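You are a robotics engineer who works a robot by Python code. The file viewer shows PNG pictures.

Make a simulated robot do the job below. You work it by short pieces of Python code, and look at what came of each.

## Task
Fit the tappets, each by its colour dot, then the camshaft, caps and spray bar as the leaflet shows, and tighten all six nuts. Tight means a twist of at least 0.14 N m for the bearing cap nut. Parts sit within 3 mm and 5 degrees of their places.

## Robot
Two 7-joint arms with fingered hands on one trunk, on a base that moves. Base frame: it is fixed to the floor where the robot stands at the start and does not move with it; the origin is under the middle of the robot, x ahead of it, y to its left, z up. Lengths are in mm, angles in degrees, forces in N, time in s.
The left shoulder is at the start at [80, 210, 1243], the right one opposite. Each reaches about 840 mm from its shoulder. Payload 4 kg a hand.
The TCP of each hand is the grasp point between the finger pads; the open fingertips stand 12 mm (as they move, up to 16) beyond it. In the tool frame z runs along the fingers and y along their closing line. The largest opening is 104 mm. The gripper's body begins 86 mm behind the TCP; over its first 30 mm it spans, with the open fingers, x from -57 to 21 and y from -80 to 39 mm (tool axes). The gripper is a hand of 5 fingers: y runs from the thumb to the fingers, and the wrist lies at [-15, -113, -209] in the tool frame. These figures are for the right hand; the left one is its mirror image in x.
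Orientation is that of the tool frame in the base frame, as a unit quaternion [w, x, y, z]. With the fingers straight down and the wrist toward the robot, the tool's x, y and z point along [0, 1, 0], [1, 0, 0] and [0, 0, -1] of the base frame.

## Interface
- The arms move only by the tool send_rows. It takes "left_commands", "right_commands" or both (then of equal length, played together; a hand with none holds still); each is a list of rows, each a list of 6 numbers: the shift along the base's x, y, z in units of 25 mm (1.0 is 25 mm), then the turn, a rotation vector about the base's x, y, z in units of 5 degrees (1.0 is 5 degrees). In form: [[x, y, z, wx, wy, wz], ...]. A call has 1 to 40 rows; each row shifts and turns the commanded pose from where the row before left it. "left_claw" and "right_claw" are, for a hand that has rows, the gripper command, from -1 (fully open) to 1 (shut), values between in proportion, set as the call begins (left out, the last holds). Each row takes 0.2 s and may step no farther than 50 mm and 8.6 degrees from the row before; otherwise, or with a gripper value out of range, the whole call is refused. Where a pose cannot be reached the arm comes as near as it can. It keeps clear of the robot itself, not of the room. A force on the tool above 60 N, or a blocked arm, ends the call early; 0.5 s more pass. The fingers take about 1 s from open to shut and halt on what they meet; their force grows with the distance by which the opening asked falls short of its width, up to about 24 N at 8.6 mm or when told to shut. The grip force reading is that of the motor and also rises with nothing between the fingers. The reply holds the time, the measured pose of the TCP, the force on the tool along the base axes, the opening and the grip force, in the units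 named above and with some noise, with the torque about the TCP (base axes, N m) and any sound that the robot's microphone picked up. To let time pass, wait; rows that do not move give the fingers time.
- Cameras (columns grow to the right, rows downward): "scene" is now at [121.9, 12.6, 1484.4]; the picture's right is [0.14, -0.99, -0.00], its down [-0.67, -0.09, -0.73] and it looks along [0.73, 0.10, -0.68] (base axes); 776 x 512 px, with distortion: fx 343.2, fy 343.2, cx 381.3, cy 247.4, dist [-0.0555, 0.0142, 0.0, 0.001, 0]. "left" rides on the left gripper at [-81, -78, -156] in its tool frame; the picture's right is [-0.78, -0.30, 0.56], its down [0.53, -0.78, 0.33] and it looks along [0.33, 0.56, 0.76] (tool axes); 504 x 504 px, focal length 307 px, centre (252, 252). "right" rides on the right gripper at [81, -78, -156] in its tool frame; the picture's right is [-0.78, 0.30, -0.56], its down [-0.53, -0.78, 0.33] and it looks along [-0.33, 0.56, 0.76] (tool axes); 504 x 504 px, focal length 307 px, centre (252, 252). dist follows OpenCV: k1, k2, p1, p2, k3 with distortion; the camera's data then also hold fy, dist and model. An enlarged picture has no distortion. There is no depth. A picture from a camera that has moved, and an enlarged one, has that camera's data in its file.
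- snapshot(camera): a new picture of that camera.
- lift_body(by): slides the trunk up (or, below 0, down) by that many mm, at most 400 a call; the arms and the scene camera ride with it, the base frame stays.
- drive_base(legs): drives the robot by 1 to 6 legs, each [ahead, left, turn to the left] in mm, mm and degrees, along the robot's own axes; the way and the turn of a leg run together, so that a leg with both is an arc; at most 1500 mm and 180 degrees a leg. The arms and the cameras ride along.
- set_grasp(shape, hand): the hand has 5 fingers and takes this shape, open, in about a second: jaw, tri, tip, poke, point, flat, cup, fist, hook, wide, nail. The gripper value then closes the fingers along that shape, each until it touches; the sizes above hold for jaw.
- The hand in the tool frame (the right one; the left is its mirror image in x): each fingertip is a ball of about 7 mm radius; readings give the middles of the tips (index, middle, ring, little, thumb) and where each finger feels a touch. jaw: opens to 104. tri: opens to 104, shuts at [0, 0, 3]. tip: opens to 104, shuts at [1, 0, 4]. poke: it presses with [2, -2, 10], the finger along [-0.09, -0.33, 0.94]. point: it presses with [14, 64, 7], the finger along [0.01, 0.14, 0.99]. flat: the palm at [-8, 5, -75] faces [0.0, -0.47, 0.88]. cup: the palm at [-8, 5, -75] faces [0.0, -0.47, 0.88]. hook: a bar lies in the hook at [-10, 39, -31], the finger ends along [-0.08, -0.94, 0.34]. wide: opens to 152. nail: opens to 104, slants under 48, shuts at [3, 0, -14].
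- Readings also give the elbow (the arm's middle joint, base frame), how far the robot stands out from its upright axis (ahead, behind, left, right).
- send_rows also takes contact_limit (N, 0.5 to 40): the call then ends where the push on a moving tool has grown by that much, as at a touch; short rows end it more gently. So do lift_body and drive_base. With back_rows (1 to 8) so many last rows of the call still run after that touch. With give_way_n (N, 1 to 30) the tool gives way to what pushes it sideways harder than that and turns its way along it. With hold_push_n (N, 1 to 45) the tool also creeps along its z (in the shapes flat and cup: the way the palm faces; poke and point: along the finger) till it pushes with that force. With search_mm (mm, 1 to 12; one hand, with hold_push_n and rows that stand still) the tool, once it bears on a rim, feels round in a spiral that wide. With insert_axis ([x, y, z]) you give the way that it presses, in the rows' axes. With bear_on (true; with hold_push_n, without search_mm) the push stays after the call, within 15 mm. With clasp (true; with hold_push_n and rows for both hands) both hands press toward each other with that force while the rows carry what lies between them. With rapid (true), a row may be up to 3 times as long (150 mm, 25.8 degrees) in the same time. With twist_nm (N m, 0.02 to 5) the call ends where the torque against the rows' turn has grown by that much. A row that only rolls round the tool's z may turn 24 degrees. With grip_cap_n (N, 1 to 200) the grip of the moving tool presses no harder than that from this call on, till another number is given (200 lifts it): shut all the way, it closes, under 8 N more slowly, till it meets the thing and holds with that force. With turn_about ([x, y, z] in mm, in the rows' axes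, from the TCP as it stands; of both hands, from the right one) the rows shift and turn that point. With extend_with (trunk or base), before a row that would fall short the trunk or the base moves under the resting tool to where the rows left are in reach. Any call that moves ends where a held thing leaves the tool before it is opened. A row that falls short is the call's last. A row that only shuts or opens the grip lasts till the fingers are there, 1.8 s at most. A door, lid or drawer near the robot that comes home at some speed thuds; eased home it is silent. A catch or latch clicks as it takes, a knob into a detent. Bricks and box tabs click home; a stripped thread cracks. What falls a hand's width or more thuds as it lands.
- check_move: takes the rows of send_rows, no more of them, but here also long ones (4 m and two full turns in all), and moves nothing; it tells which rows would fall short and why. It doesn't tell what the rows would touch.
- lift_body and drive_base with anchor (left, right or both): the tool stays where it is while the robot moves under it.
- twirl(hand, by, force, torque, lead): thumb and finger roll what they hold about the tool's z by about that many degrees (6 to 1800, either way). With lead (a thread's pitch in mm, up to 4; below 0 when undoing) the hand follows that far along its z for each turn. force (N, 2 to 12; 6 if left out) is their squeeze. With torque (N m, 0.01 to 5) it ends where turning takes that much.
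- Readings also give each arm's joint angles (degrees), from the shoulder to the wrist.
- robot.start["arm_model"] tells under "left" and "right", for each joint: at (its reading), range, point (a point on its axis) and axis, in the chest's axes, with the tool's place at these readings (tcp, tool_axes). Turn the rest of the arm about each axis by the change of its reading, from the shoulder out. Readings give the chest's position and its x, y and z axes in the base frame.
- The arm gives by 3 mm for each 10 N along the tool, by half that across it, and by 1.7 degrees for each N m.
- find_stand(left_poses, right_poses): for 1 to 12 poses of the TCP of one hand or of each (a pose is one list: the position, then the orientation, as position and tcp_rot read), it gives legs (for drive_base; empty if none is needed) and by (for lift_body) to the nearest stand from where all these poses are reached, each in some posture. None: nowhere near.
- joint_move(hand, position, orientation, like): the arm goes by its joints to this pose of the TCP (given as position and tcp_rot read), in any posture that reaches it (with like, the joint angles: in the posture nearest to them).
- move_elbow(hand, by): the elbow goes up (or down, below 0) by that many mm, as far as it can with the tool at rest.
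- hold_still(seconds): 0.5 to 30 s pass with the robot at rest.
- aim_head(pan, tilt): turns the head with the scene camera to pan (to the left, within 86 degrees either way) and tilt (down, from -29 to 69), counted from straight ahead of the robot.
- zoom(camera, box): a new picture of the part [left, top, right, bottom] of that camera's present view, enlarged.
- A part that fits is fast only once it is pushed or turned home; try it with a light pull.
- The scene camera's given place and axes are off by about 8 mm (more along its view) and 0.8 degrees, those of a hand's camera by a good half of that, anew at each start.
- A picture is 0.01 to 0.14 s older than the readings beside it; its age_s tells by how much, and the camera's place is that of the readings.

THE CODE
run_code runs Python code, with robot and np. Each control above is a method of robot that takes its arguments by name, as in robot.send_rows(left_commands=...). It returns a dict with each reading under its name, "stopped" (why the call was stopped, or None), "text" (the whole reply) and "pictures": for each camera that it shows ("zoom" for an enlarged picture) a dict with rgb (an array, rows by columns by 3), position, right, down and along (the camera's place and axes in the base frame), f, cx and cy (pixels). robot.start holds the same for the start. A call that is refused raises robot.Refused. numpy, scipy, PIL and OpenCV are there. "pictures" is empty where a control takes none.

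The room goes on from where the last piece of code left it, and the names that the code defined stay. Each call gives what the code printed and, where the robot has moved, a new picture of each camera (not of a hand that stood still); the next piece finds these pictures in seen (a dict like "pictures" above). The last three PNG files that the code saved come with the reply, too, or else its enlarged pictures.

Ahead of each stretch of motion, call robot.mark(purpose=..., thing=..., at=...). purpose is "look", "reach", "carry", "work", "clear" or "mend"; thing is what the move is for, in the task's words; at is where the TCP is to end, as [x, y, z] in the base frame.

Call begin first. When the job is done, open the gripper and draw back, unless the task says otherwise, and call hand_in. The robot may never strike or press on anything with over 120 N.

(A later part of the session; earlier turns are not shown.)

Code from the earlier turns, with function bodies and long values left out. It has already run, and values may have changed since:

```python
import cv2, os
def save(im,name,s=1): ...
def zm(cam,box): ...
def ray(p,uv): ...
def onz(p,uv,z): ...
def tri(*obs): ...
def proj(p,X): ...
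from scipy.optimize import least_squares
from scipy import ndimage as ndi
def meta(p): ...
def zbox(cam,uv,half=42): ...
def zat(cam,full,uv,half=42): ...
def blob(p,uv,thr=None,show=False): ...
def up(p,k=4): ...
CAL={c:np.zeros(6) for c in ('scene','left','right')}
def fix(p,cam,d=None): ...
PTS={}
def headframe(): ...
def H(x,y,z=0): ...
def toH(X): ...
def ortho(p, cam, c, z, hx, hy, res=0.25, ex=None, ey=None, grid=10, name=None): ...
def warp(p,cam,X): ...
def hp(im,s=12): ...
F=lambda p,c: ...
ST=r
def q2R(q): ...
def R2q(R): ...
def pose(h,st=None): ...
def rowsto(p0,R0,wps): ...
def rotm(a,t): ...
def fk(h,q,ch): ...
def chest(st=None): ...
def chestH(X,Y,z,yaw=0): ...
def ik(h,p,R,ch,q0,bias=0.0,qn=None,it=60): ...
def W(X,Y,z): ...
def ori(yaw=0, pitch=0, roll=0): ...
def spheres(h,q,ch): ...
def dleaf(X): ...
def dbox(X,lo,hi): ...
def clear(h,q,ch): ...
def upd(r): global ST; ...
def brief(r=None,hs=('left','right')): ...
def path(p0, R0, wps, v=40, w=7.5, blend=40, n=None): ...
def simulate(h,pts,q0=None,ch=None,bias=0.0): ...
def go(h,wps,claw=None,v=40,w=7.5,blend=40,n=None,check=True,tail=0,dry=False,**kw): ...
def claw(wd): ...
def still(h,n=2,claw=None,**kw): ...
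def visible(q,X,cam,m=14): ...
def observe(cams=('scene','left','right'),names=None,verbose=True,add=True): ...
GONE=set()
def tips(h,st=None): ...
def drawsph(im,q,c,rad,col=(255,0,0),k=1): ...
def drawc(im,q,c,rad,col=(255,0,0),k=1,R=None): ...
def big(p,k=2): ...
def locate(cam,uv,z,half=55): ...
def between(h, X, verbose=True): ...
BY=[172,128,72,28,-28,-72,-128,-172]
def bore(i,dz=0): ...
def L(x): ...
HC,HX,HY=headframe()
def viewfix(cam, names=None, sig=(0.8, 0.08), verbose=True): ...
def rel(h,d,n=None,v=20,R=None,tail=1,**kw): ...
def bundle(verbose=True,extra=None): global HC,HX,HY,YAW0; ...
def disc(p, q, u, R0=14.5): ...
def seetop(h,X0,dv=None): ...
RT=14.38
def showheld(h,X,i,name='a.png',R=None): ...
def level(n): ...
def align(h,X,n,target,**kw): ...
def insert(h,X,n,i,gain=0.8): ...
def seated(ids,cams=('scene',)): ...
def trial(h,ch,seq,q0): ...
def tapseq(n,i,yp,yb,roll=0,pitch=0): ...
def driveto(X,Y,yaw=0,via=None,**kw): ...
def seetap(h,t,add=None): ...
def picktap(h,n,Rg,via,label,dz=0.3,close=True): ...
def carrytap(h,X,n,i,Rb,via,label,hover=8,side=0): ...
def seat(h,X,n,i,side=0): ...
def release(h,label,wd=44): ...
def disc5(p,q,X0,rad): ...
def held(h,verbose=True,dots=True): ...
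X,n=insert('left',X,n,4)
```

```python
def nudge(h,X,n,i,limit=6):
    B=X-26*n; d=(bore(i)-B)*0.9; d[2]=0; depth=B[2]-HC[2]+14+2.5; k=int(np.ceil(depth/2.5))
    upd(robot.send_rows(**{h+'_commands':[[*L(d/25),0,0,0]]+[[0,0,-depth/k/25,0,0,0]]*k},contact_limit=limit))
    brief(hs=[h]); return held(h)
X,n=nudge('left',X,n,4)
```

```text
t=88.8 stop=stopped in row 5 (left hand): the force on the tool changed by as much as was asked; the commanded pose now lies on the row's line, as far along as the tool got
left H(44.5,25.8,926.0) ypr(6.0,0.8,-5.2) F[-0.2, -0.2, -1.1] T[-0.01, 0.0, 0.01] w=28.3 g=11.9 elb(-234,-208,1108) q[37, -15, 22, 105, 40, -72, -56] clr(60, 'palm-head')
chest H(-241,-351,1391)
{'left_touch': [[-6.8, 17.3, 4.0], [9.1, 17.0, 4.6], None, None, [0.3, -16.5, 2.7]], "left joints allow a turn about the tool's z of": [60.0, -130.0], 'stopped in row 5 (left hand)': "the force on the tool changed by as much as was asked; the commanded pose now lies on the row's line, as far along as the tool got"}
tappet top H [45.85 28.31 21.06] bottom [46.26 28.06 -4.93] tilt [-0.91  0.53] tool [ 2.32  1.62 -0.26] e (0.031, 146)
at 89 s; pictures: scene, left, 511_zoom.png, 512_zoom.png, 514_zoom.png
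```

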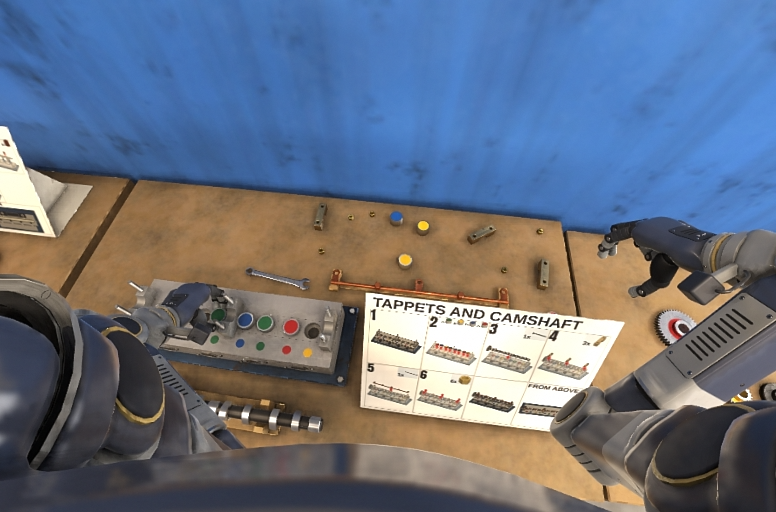

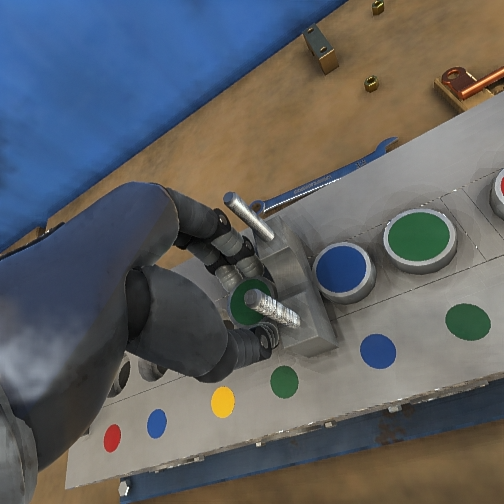

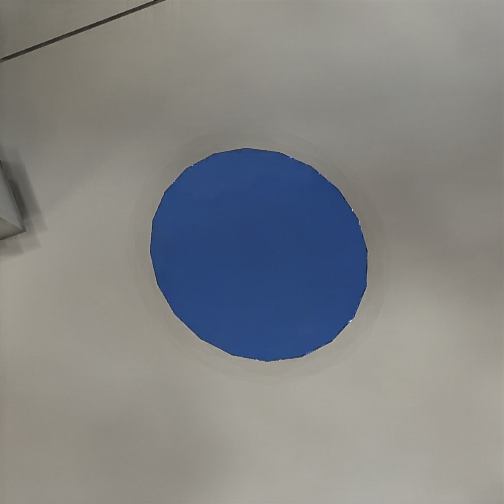

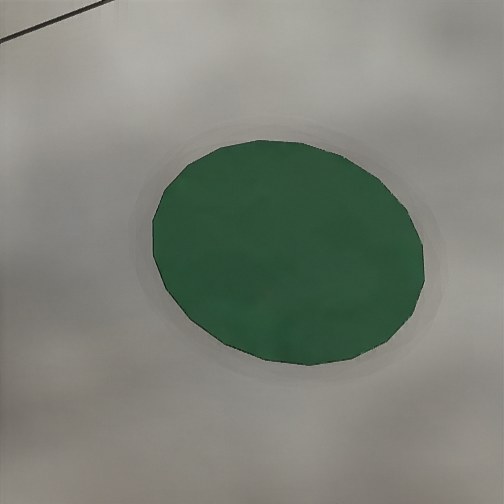

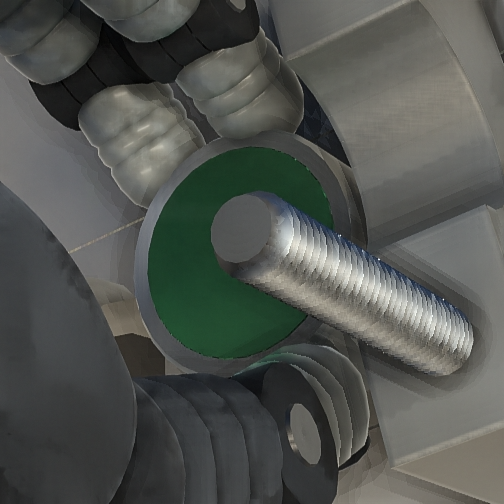

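```python
rows=[[*L(HY*1.0/25),*L(-HX*3/5)]]+[[0,0,-2.2/25,0,0,0]]*5
upd(robot.send_rows(left_commands=rows,contact_limit=6))
brief(hs=['left']); X,n=held('left')
```

```text
t=90.3 stop=None
left H(44.0,27.8,918.1) ypr(5.8,0.7,-7.7) F[0.6, -1.7, 3.0] T[0.01, -0.03, 0.01] w=28.4 g=11.9 elb(-228,-198,1102) q[38, -14, 24, 102, 41, -74, -57] clr(50, 'palm-head')
chest H(-242,-350,1391)
{'left_touch': [[-7.3, 17.2, 4.1], [8.4, 17.6, 5.8], None, None, [-0.7, -16.5, 3.5]], "left joints allow a turn about the tool's z of": [60.0, -130.0]}
tappet top H [45.54 28.94 12.66] bottom [ 45.81  27.62 -13.3 ] tilt [-0.61  2.92] tool [1.03 1.66 0.32] e (0.033, 106)
at 90 s; pictures: scene, left, 522_zoom.png, 523_zoom.png, 525_zoom.png
```

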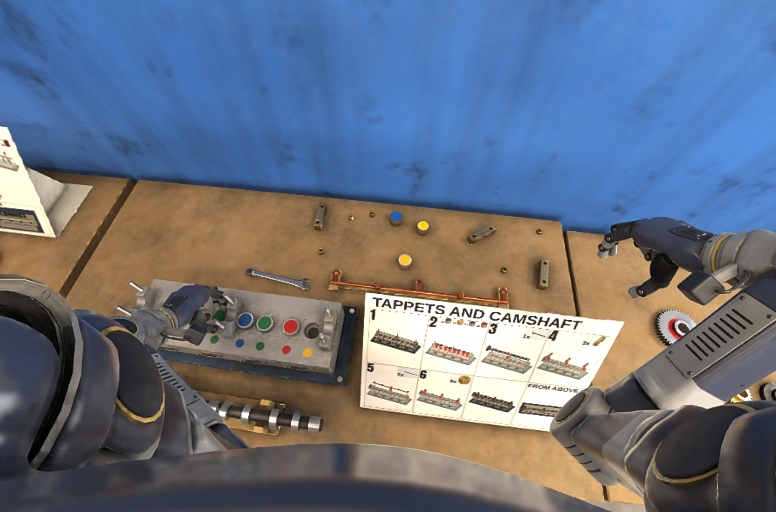

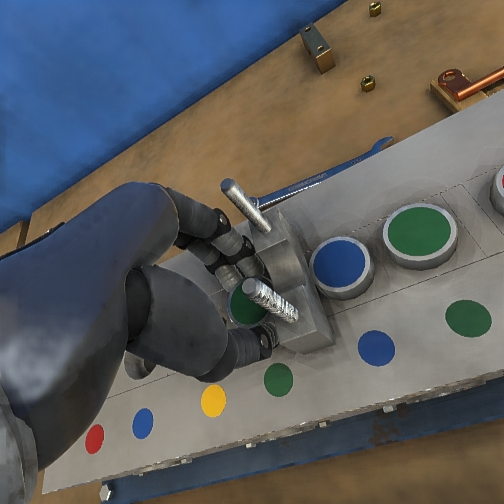

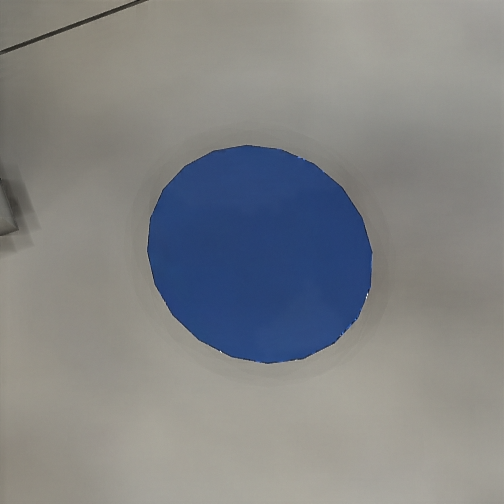

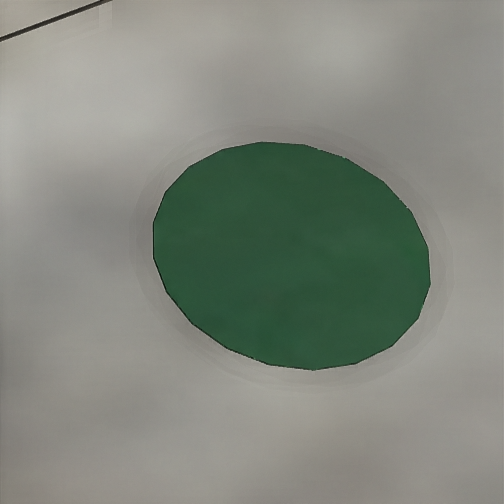

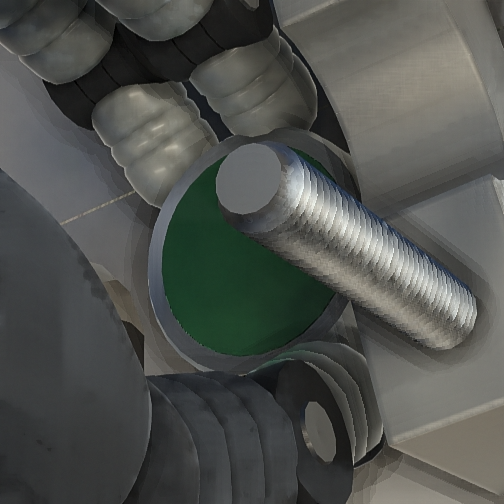

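```python
def picktap(h,n,Rg,via,label,dz=0.0):
    t=PTS[n].copy(); robot.mark(purpose='reach',thing=label,at=L(t)); c=Rg.apply([0,1.0,0])
    go(h,via+[(t+c+[0,0,95],Rg),(t+c+[0,0,42],Rg)],claw=claw(52),blend=35,tail=1)
    assert ST['stopped'] is None
    observe((h,),[n],verbose=False)
    Y=seetap(h,t); assert np.linalg.norm(Y-t)<6
    go(h,[(Y+c+[0,0,dz+0.5],Rg)],v=16,tail=1,check=False)
    assert ST['stopped'] is None
    Y=seetap(h,t); pp,R=pose(h); d=Y+c+[0,0,dz]-pp
    assert np.linalg.norm(d)<7
    if np.linalg.norm(d[:2])>3.5 or abs(d[2])>1.8: rel(h,d*0.6,n=1,tail=0,claw=claw(44))
    still(h,n=1,claw=1,grip_cap_n=12); GONE.add(n)
    brief(hs=[h]); return held(h,dots=False)
via=release('left','green tappet'); via[1]=(via[1][0]+12*HY,via[1][1])
X,n=picktap('left','Y1',ori(-48),via+[(W(150,30,1025),ori(-10)),(W(235,-200,1000),ori(-35))],'yellow tappet')
```

```text
seen at [ 272.1  -351.66] r 14.45 e 0.019 tool [-2.63 -0.58 37.9 ]
seen at [ 272.11 -350.77] r 14.36 e 0.026 tool [ 2.81 -0.63  3.99]
t=100.5 stop=None
left H(273.0,-351.5,846.8) ypr(-47.9,-0.1,-0.2) F[1.5, -0.1, 0.5] T[-0.04, 0.0, -0.03] w=26.3 g=12.5 elb(-70,-153,1101) q[-10, 21, -11, 56, 27, -46, -39] clr(30, 'fore-leaflet')
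chest H(-240,-350,1392)
{'left_mean force': [-0.2, -0.1, 0.28], 'left_touch': [[-7.0, 11.6, 4.0], [6.7, 12.9, 4.3], None, None, [0.5, -19.4, 2.8]], 'right_mean force': [0.05, 0.02, -0.2], "left joints allow a turn about the tool's z of": [60.0, -120.0]}
tappet top H [ 271.45 -349.79  -59.22] bottom [ 271.5  -349.67  -85.22] tilt [-0.12 -0.26] tool [ 0.02 -2.28  1.02] e (0.034, 180)
at 100 s; pictures: scene, left, 533_zoom.png, 536_zoom.png, 540_zoom.png
```

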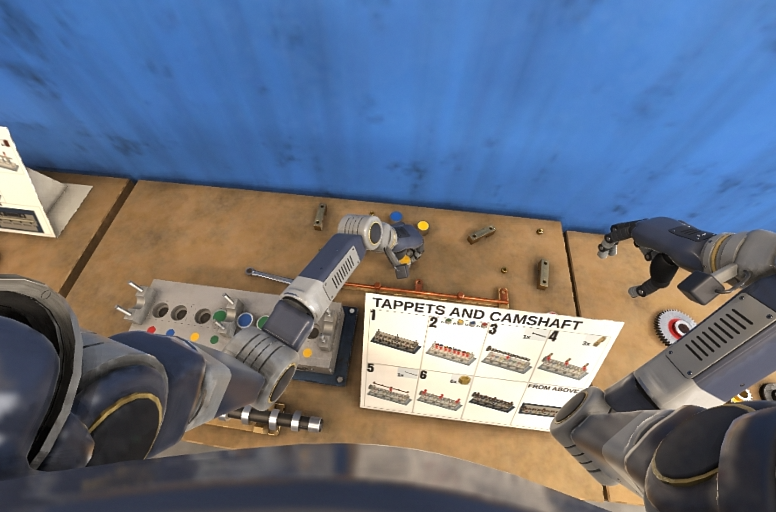

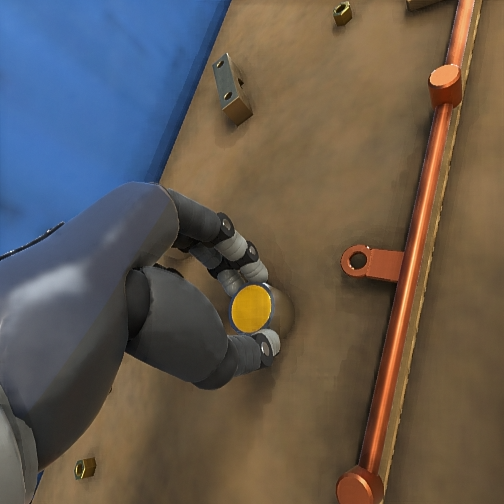

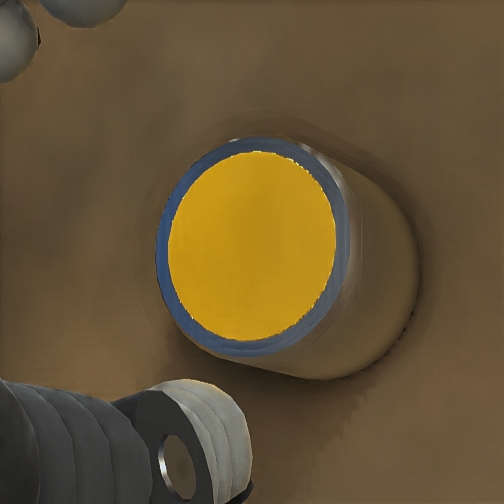

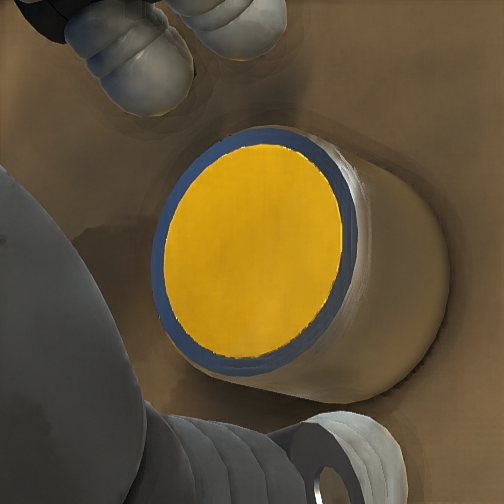

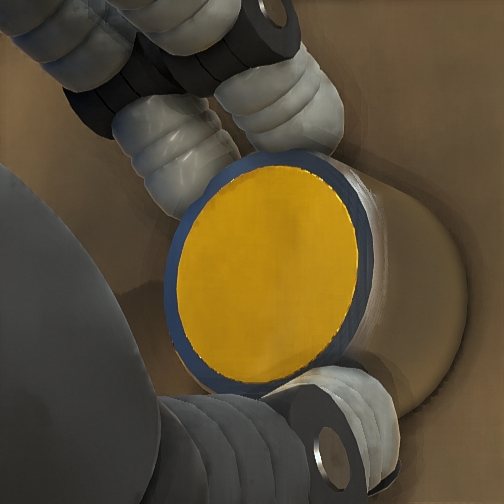

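```python
h='left'; i=3; Rb=ori(15); pp,R=pose(h); off=R.inv().apply(X-pp); tgt=H(46,BY[i-1],26+16)-Rb.apply(off)
robot.mark(purpose='carry',thing='yellow tappet',at=L(bore(i,12)))
go(h,[(pp+[0,0,70],R),(W(235,-180,990),ori(-30)),(W(150,75,1005),ori(8)),(tgt+[0,0,55]+5*HY,Rb),(tgt+[0,0,20],Rb),(tgt,Rb)],blend=25,tail=1)
print('target',tgt,'reached',ST['left_position'],ST['t'],ST['chest position'])
for k in range(3):
    r=robot.snapshot(camera='left'); print(r.get('t'),r.get('left_position'),r['pictures']['left']['position'],r.get('chest position'),list(r.keys())[:6])
X,n=held(h)
```

```text
target [880.03 785.2  948.03] reached [877.7, 784.7, 943.1] 105.2 [570.3, 378.4, 1391.5]
None None [ 819.2  685.8 1101. ] None ['stopped', 'text', 'taken', 'pictures']
None None [ 819.2  685.8 1101. ] None ['stopped', 'text', 'taken', 'pictures']
None None [ 819.2  685.8 1101. ] None ['stopped', 'text', 'taken', 'pictures']
tappet top H [43.07 71.46 38.75] bottom [43.06 71.34 12.75] tilt [0.03 0.26] tool [ 0.26 -2.86 -0.66] e (0.034, 171)
at 105 s; pictures: scene, left, 551_zoom.png, 552_zoom.png, 554_zoom.png
```

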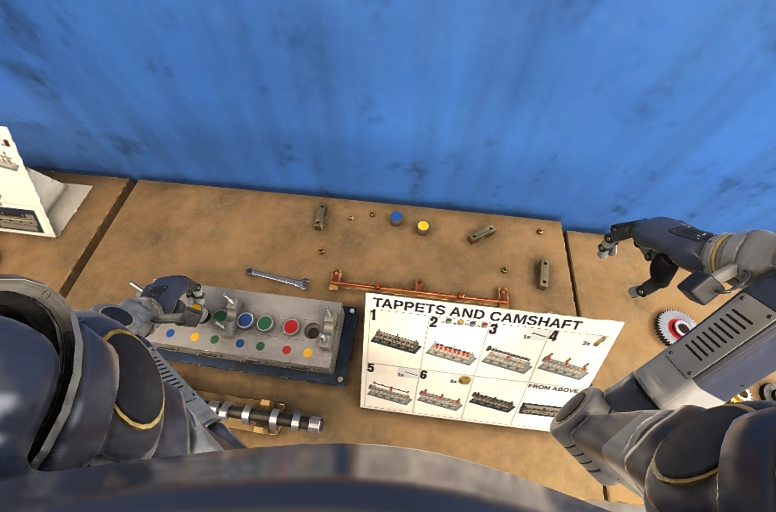

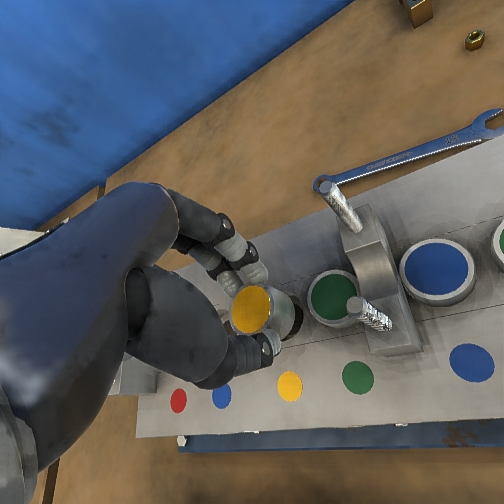

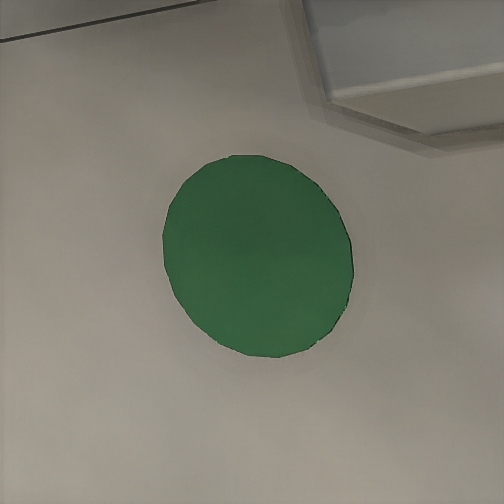

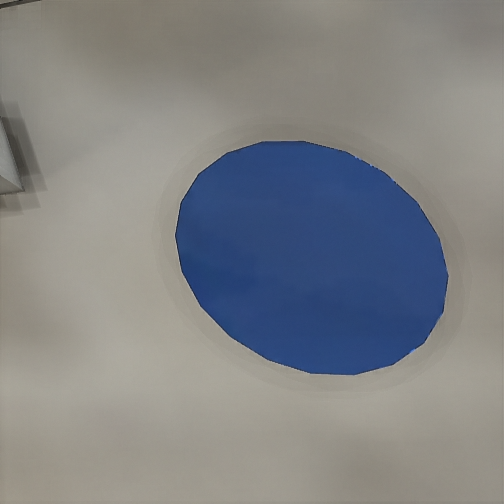

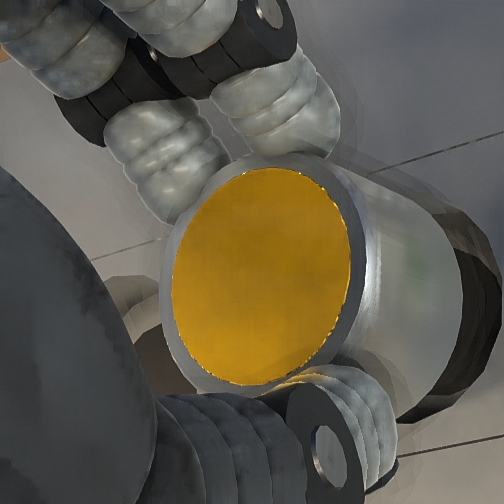

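```python
X,n=seat('left',X,n,3)
```

```text
tappet top H [46.93 73.95 32.58] bottom [46.91 73.86  6.58] tilt [0.03 0.2 ] tool [ 1.94 -2.62 -0.1 ] e (0.032, 171)
t=108.8 stop=stopped in row 9 (left hand): the force on the tool changed by as much as was asked; the commanded pose now lies on the row's line, as far along as the tool got
left H(50.2,72.1,917.6) ypr(15.1,0.3,0.1) F[-1.3, 0.8, 0.4] T[0.02, 0.02, 0.01] w=25.9 g=11.7 elb(-227,-193,1100) q[34, -13, 24, 103, 32, -64, -48] clr(53, 'palm-head')
chest H(-243,-349,1392)
{'left_touch': [[-6.7, 11.5, 3.4], [7.4, 13.0, 3.4], None, None, [0.4, -20.6, 3.3]], "left joints allow a turn about the tool's z of": [80.0, -140.0], 'stopped in row 9 (left hand)': "the force on the tool changed by as much as was asked; the commanded pose now lies on the row's line, as far along as the tool got"}
tappet top H [46.32 71.88 12.06] bottom [ 46.17  71.93 -13.94] tilt [ 0.33 -0.12] tool [ 0.83 -3.81  0.52] e (0.034, 168)
at 109 s; pictures: scene, left, 570_zoom.png, 571_zoom.png, 573_zoom.png
```

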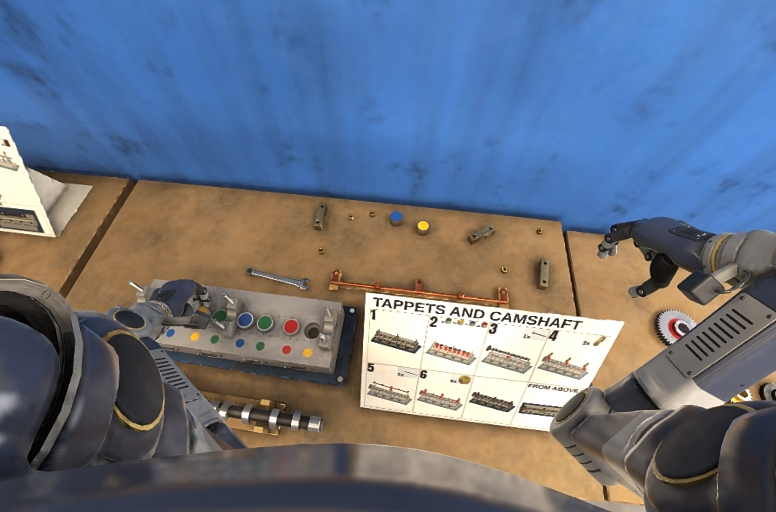

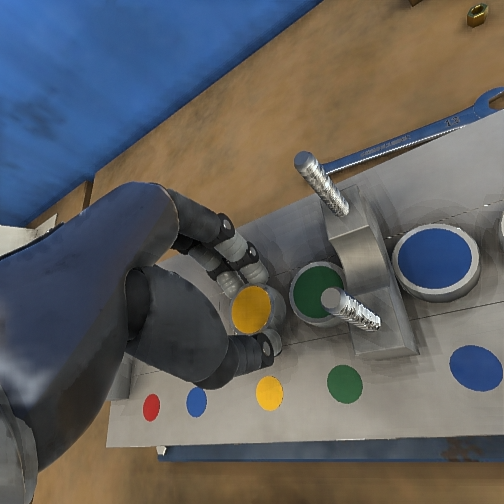

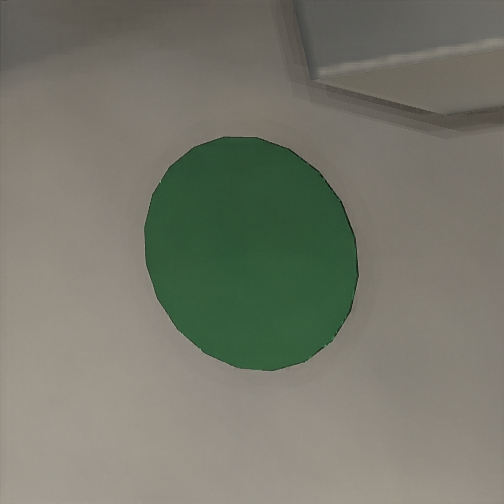

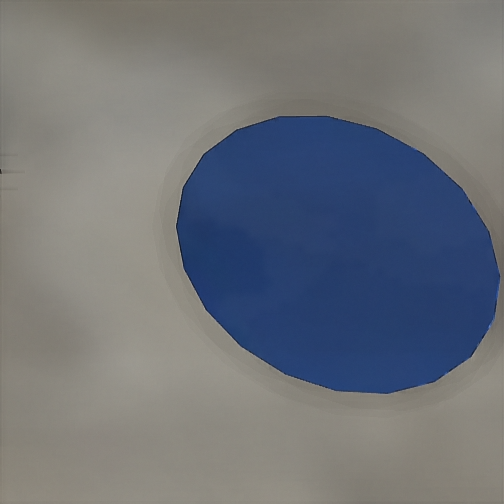

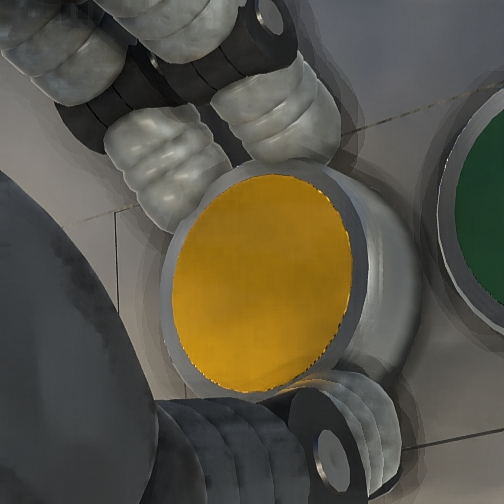

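```python
EST={}; LOG=[]
def send(**kw):
    pre={h:EST.get(h,pose(h)[0]) for h in ('left','right')}
    r=upd(robot.send_rows(**kw))
    for h in ('left','right'):
        rows=kw.get(h+'_commands'); m=pose(h)[0]
        if rows is None: continue
        if r['stopped'] or any(k in kw for k in ('hold_push_n','give_way_n','turn_about')): EST[h]=m; continue
        d=np.array(rows)[:,:3].sum(0)*25; c=pre[h]+d; LOG.append((h,d.round(1),(m-c).round(1))); EST[h]=c+0.45*(m-c)
    return r
def go(h,wps,claw=None,v=40,w=7.5,blend=40,n=None,check=True,tail=0,dry=False,minclr=8,**kw):
    p0,R0=pose(h); p0=EST.get(h,p0); pts=path(p0,R0,wps,v,w,blend,n); rows=rowsto(p0,R0,pts)+[[0.]*6]*tail
    if check:
        c=robot.check_move(**{h+'_commands':rows}); sm=simulate(h,pts)
        if dry: print(len(rows),c['text'][:400].split('\n')[0],sm); return
        if 'every row is in reach' not in c['text'] or sm[2][0]<minclr: raise RuntimeError((c['text'],sm))
    if claw is not None: kw[h+'_claw']=claw
    return send(**{h+'_commands':rows},**kw)
def still(h,n=2,claw=None,**kw):
    if claw is not None: kw[h+'_claw']=claw
    return send(**{h+'_commands':[[0.]*6]*n},**kw)
def clear(h,q,ch):
    best=(999,'')
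    for c,r_,n in spheres(h,q,ch):
        for d,o in ((dleaf(c),'leaflet'),(476-toH(c)[0],'wall'),(c[2]-820 if toH(c)[0]>-250 else 999,'table'),(dbox(c,(-25,-222,800),(115,222,906)),'head')):
            if d-r_<best[0] and not (n in('fing','thumb') and o in('table','head')): best=(round(d-r_),n+'-'+o)
    return best
via=release('left','yellow tappet')
X,n=picktap('left','B1',ori(-20),via+[(W(160,30,1020),ori(0)),(W(330,-240,990),ori(-18))],'blue tappet')
print(LOG)
```

```text
seen at [ 403.26 -314.54] r 14.44 e 0.025 tool [-0.08  1.09 40.72]
seen at [ 404.07 -313.86] r 14.43 e 0.033 tool [ 0.24 -1.77 -0.58]
t=118.1 stop=None
left H(405.4,-314.5,845.0) ypr(-20.2,-0.1,0.1) F[0.0, -0.3, -0.4] T[0.01, -0.02, -0.02] w=26.9 g=9.4 elb(32,-186,1165) q[-13, 45, -5, 20, 10, -28, -9] clr(9, 'fing-wall')
chest H(-240,-351,1392)
{'left_mean force': [0.07, 0.07, -0.11], 'left_touch': [[-7.5, 16.0, 4.4], [6.5, 15.2, 4.1], None, None, [-0.8, -17.8, 3.0]], 'right_mean force': [0.14, 0.17, 0.07], "left joints allow a turn about the tool's z of": [0.0, 0.0]}
tappet top H [ 404.81 -315.2   -55.87] bottom [ 406.69 -314.01  -81.78] tilt [-4.12 -2.61] tool [-0.87 -0.35 -4.14] e (0.069, 70)
[('left', array([0., 0., 0.]), array([-0.1,  0.7,  0.1])), ('left', array([ 332.7, -404.5,  -29.9]), array([-1. ,  0.3, -1.3])), ('left', array([  1.3,  -0.7, -40.9]), array([ 1.5,  0.1, -1.1])), ('left', array([0., 0., 0.]), array([ 0.6,  0.3, -0.8]))]
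at 118 s; pictures: scene, left, 581_zoom.png, 584_zoom.png, 587_zoom.png
```

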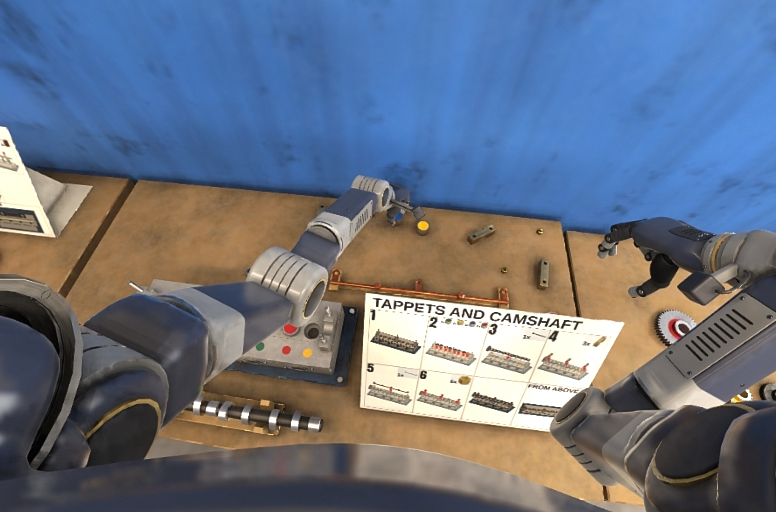

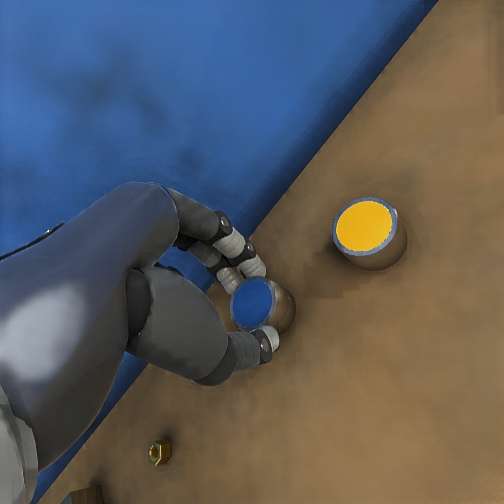

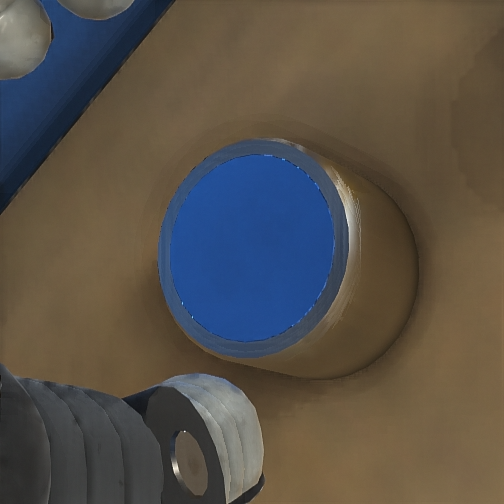

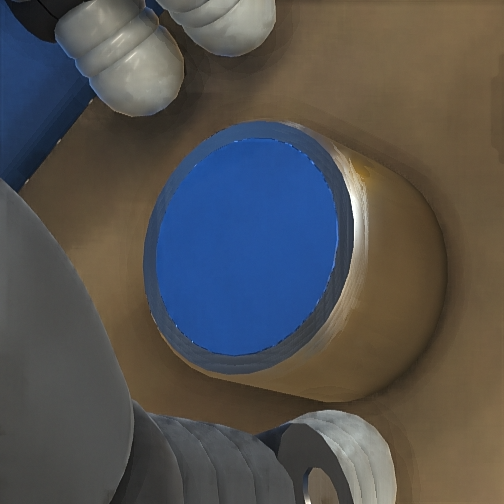

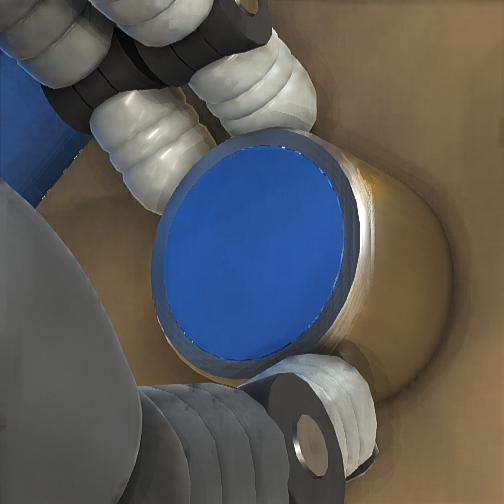

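```python
import inspect
def disc5(p,q,X0,rad):
    lab=cv2.cvtColor(p['rgb'].astype(np.float32)/255,cv2.COLOR_RGB2LAB)
    g=np.array([(a,b,0) for a in np.linspace(-9,9,13) for b in np.linspace(-9,9,13) if a*a+b*b<90]); uv=proj(q,X0+g).astype(int)
    cols=lab[uv[:,1],uv[:,0]]; ch=np.hypot(cols[:,1],cols[:,2]); col=np.median(cols[ch>=np.percentile(ch,70)],0)
    s=(lab[...,1]*col[1]+lab[...,2]*col[2])/(col[1]**2+col[2]**2); x=np.array([*X0,0,0.])
    for span,fs in ((.32,0.5),(.09,0.1),(.05,0.05)):
        t=np.linspace(0,2*np.pi,180,endpoint=False); rs=rad*np.linspace(1-span,1+span,int(800*span)+1)
        dx=np.cos(t)[:,None]*rs; dy=np.sin(t)[:,None]*rs; X=x[:3]+np.stack([dx,dy,-x[3]*dx-x[4]*dy],-1)
        uv=proj(q,X.reshape(-1,3)).reshape(180,-1,2); pr=ndi.map_coordinates(np.clip(s,0.45,1) if span>.2 else s,[uv[...,1]-.5,uv[...,0]-.5],order=1)
        G=-ndi.gaussian_filter1d(pr,2.5,axis=1,order=1); k=G.argmax(1); ok=(G.max(1)>0.35*np.percentile(G.max(1),80))&(pr[:,:4].mean(1)>0.5)
        D=(X[np.arange(180),k]-q['position'])[ok]
        def f(y):
            n=np.array([y[3],y[4],1.]); P=q['position']+D*(((y[:3]-q['position'])@n)/(D@n))[:,None]
            return np.concatenate([np.linalg.norm(P-y[:3],axis=1)-rad,y[3:]*(20 if span>.2 else 0.5),[(y[2]-X0[2])*(0.3 if span>.2 else 0.005)]])
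        x=least_squares(f,x,loss='cauchy',f_scale=fs,x_scale=[1,1,1,.03,.03]).x
    n=np.array([x[3],x[4],1.]); e=np.abs(f(x))[:-3]; return x[:3],n/np.linalg.norm(n),(round(float(np.median(e)),3),int((e<0.08).sum()))
def insert(h,X,n,i,gain=0.9,limit=5):
    B=X-26*n; d=(bore(i)-B)*gain+0.5*(pose(h)[0]-EST[h]); d[2]=0; depth=B[2]-HC[2]+14+2.5
    k=int(np.ceil(depth/3.0)); rows=([[*L(d/25),0,0,0]] if np.linalg.norm(d)>0.3 else [])+[[0,0,-depth/k/25,0,0,0]]*k
    send(**{h+'_commands':rows},contact_limit=limit)
    brief(hs=[h]); return held(h)
def nudge(h,X,n,i): return insert(h,X,n,i,limit=6)
X,n=held('left',dots=False)
X,n=carrytap('left',X,n,2,ori(6),[(W(300,-150,990),ori(-12)),(W(160,105,1015),ori(4))],'blue tappet',hover=14)
```

```text
tappet top H [ 405.73 -314.75  -58.52] bottom [ 405.42 -314.37  -84.52] tilt [ 0.68 -0.82] tool [-0.13  0.36 -1.48] e (0.034, 168)
Traceback (most recent call last):
  File "code59", line 26, in <module>
    X,n=carrytap('left',X,n,2,ori(6),[(W(300,-150,990),ori(-12)),(W(160,105,1015),ori(4))],'blue tappet',hover=14)
        ~~~~~~~~^^^^^^^^^^^^^^^^^^^^^^^^^^^^^^^^^^^^^^^^^^^^^^^^^^^^^^^^^^^^^^^^^^^^^^^^^^^^^^^^^^^^^^^^^^^^^^^^^^
  File "code47", line 5, in carrytap
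    go(h,[(pp+[0,0,70],R)]+via+[(tgt+[0,0,65]+HY*side*3,Rb),(tgt+[0,0,20]+HY*side*0.5,Rb),(tgt,Rb)],blend=25,tail=1)
    ~~^^^^^^^^^^^^^^^^^^^^^^^^^^^^^^^^^^^^^^^^^^^^^^^^^^^^^^^^^^^^^^^^^^^^^^^^^^^^^^^^^^^^^^^^^^^^^^^^^^^^^^^^^^^^^^
  File "code58", line 17, in go
    if 'every row is in reach' not in c['text'] or sm[2][0]<minclr: raise RuntimeError((c['text'],sm))
                                                                    ^^^^^^^^^^^^^^^^^^^^^^^^^^^^^^^^^^
RuntimeError: ('every row is in reach\nleft fingertips at the last pose, as now bent (base frame): [[901.0, 832.0, 940.0], [900.0, 850.0, 940.0], [872.0, 864.0, 1004.0], [870.0, 874.0, 1010.0], [857.0, 838.0, 941.0]]', (array([ 45.,   3.,  28.,  96.,  33., -83., -66.]), np.float64(0.2), (7, 'fing-wall', 0)))
at 118 s; pictures: scene, 590_zoom.png
```

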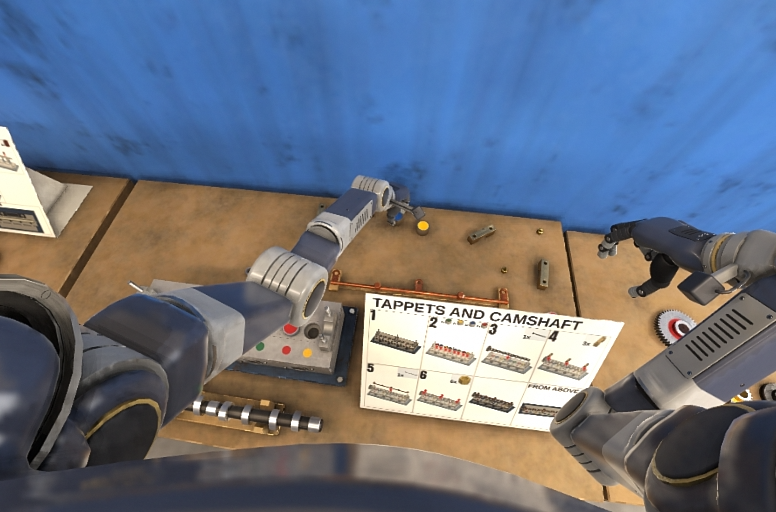

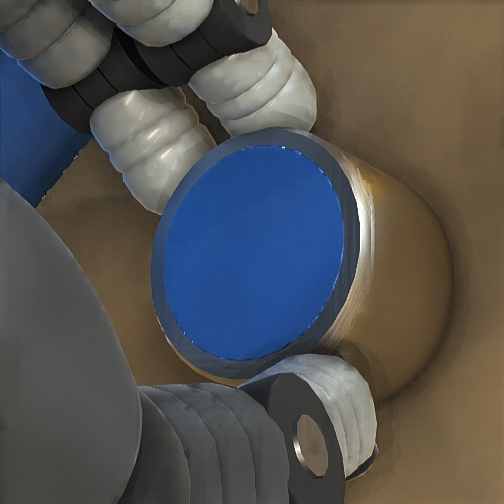

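```python
def carrytap(h,X,n,i,Rb,via,label,hover=14,side=0):
    pp,R=pose(h); off=R.inv().apply(X-pp); tgt=H(46,BY[i-1]+side,26+hover)-Rb.apply(off)
    robot.mark(purpose='carry',thing=label,at=L(bore(i,12)))
    go(h,[(pp+[0,0,70]-12*HX,R)]+via+[(tgt+[0,0,60]+HY*side*3,Rb),(tgt+[0,0,20]+HY*side*0.5,Rb),(tgt,Rb)],blend=25,tail=1,minclr=3)
    brief(hs=[h]); return held(h)
X,n=carrytap('left',X,n,2,ori(6),[(W(300,-150,990),ori(-12)),(W(160,105,1015),ori(4))],'blue tappet')
assert held.e[1]>120
X,n=seat('left',X,n,2); print(LOG[-3:])
```

```text
t=122.8 stop=None
left H(43.2,127.9,942.0) ypr(6.1,-0.0,0.0) F[0.7, 0.1, -0.9] T[-0.01, 0.0, -0.01] w=26.3 g=12.0 elb(-158,-148,1092) q[44, 3, 29, 96, 33, -83, -66] clr(81, 'palm-head')
chest H(-240,-350,1391)
{'left_touch': [[-5.8, 16.2, 4.0], [7.4, 15.5, 3.5], None, None, [-1.4, -18.1, 2.8]], "left joints allow a turn about the tool's z of": [60.0, -250.0]}
tappet top H [ 44.31 127.46  37.63] bottom [ 43.91 127.67  11.63] tilt [ 0.88 -0.47] tool [-0.54  1.04 -0.63] e (0.034, 170)
tappet top H [ 44.66 127.95  27.94] bottom [ 44.92 128.01   1.94] tilt [-0.58 -0.14] tool [-0.59 -0.57 -0.65] e (0.032, 173)
t=125.6 stop=None
left H(46.9,128.1,918.0) ypr(6.2,1.0,-0.7) F[-0.7, -0.1, 1.8] T[-0.08, 0.06, -0.01] w=24.6 g=11.6 elb(-159,-152,1089) q[44, 2, 29, 91, 35, -79, -69] clr(56, 'palm-head')
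chest H(-240,-350,1391)
{'left_touch': [[-7.2, 16.0, 3.9], [6.4, 13.9, 3.3], None, None, [-2.8, -20.7, 5.7]], "left joints allow a turn about the tool's z of": [160.0, -240.0]}
tappet top H [ 45.75 127.4   12.67] bottom [ 46.02 127.61 -13.32] tilt [-0.6  -0.47] tool [-0.55 -1.23  0.31] e (0.033, 169)
[('left', array([-336.1,  460.7,   98.1]), array([-2.4, -0.1, -1.5])), ('left', array([ 0.4,  0.4, -9. ]), array([ 0.3,  0.2, -1.6])), ('left', array([  1. ,  -0. , -18.4]), array([ 0.8, -0.5,  3.3]))]
at 126 s; pictures: scene, left, 614_zoom.png, 615_zoom.png, 617_zoom.png
```

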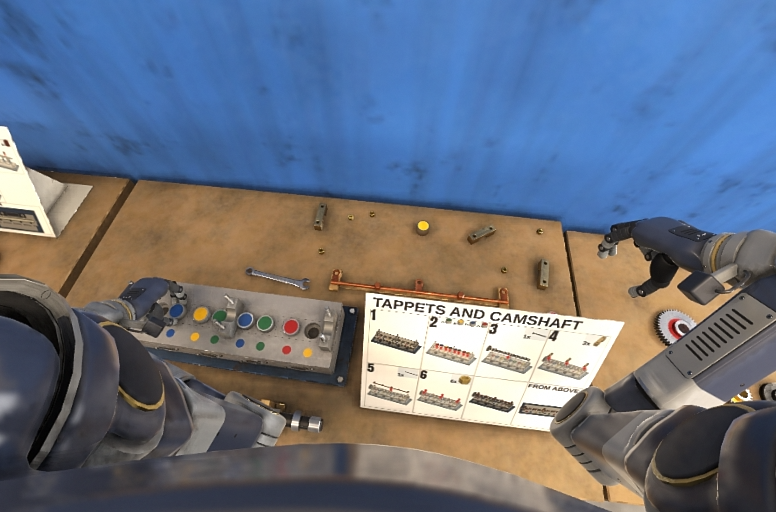

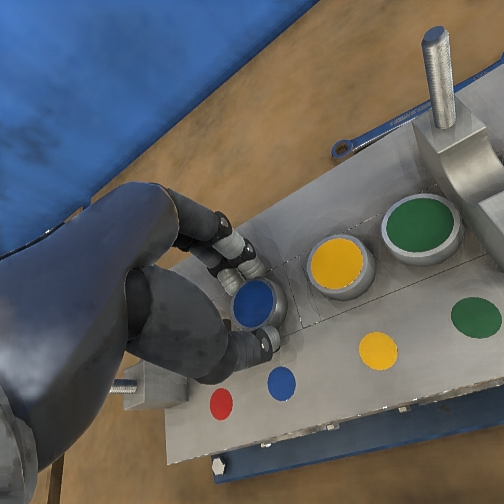

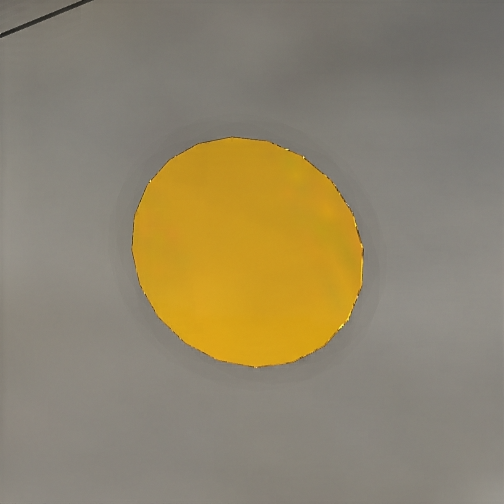

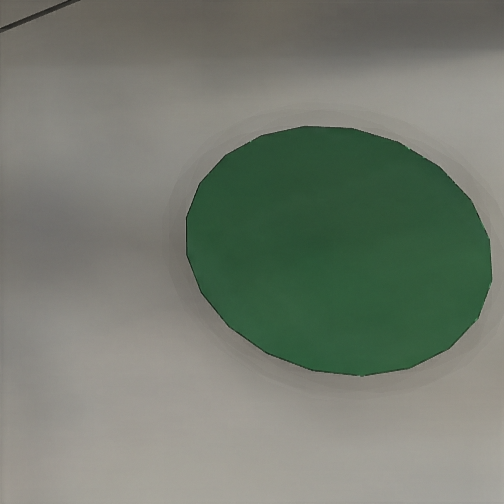

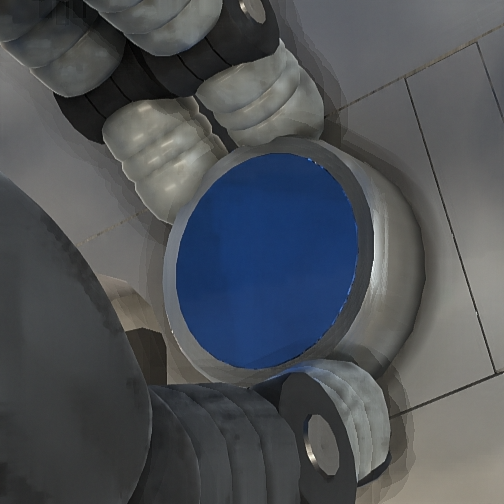

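```python
via=release('left','blue tappet'); EST['left']=pose('left')[0]
X,n=picktap('left','Y2',ori(-36,0,-2),via+[(W(170,60,1020),ori(-5)),(W(310,-280,1000),ori(-30,0,-2))],'yellow tappet')
```

```text
seen at [ 381.18 -390.14] r 14.41 e 0.017 tool [-1.08 -1.6  42.54]
seen at [ 381.33 -389.75] r 14.37 e 0.023 tool [ 1.13 -0.9  -1.57]
t=134.8 stop=None
left H(381.5,-391.5,845.5) ypr(-35.9,-0.0,-2.2) F[-0.5, 0.5, 0.7] T[-0.03, 0.01, 0.01] w=28.5 g=5.7 elb(48,-213,1188) q[-19, 51, -5, 8, 30, -26, -35] clr(26, 'fing-wall')
chest H(-241,-351,1392)
{'left_mean force': [0.22, -0.08, 0.21], 'left_touch': [[-6.0, 11.6, 3.8], None, None, None, [1.4, -20.9, 3.2]], 'right_mean force': [0.01, -0.25, 0.02], "left joints allow a turn about the tool's z of": [0.0, 0.0]}
tappet top H [ 379.87 -388.16  -59.71] bottom [ 379.95 -388.08  -85.71] tilt [-0.19 -0.17] tool [ 1.8  -3.29  0.14] e (0.033, 180)
at 135 s; pictures: scene, left, 625_zoom.png, 628_zoom.png, 631_zoom.png
```

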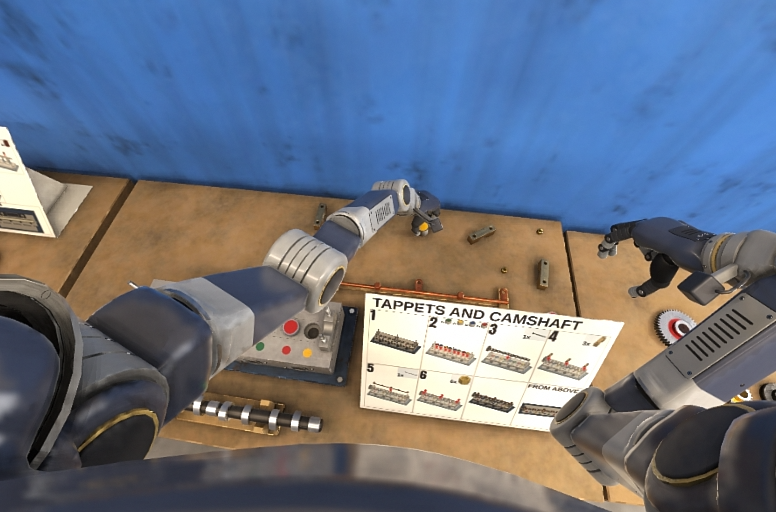

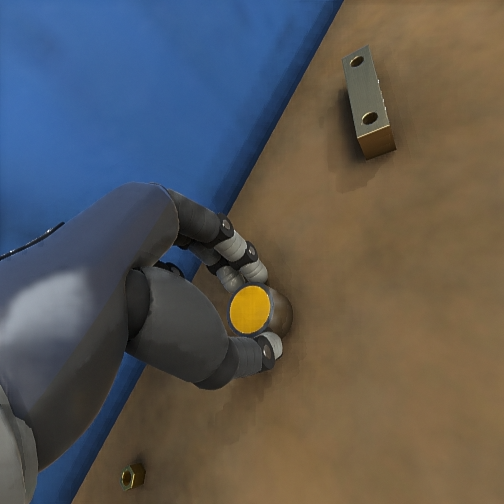

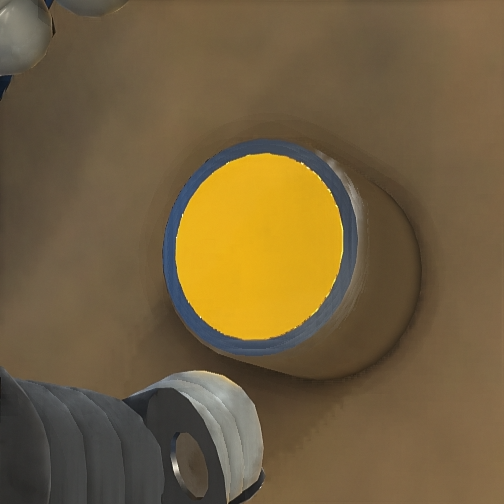

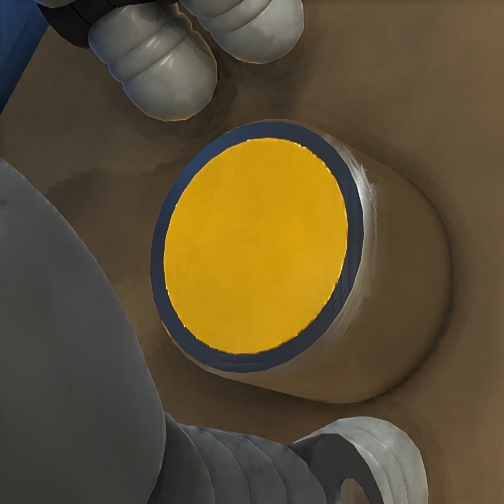

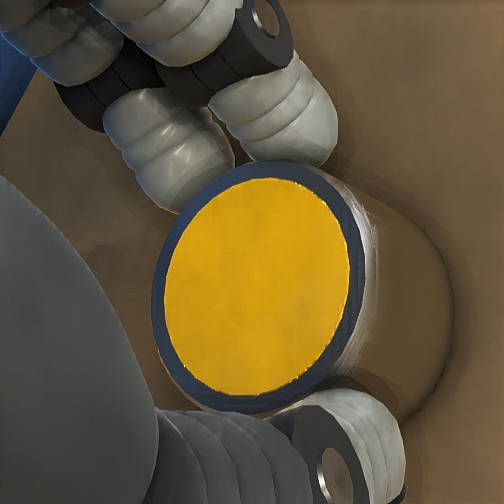

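```python
still('left',n=2,claw=1,grip_cap_n=12); print(ST['left_gripper_force'],ST.get('left_touch'))
X,n=held('left',dots=False)
X,n=carrytap('left',X,n,8,ori(0,0,-2),[(W(280,-240,990),ori(-25,0,-2)),(W(140,-155,1008),ori(-5,0,-2))],'yellow tappet',side=3)
```

```text
8.6 [[-5.3, 12.9, 3.1], [8.3, 14.7, 3.1], None, None, [0.8, -18.7, 3.6]]
tappet top H [ 381.23 -388.42  -59.4 ] bottom [ 381.1 -388.5  -85.4] tilt [0.29 0.16] tool [ 2.26 -1.83 -0.59] e (0.033, 179)
t=139.3 stop=None
left H(52.0,-171.4,942.1) ypr(-0.3,-0.0,-1.9) F[-0.4, -0.5, -1.3] T[-0.02, -0.03, 0.0] w=27.5 g=12.1 elb(-359,-157,1167) q[5, -38, -4, 121, 1, -46, -3] clr(73, 'cam-leaflet')
chest H(-242,-350,1391)
{'left_touch': [[-7.2, 13.1, 4.1], [7.9, 15.2, 2.4], None, None, [1.1, -18.8, 2.7]], "left joints allow a turn about the tool's z of": [100.0, -20.0]}
tappet top H [  49.8  -168.66   39.01] bottom [  49.44 -168.98   13.01] tilt [0.8 0.7] tool [ 2.63 -2.19 -2.  ] e (0.032, 173)
at 139 s; pictures: scene, left, 642_zoom.png, 643_zoom.png, 645_zoom.png
```

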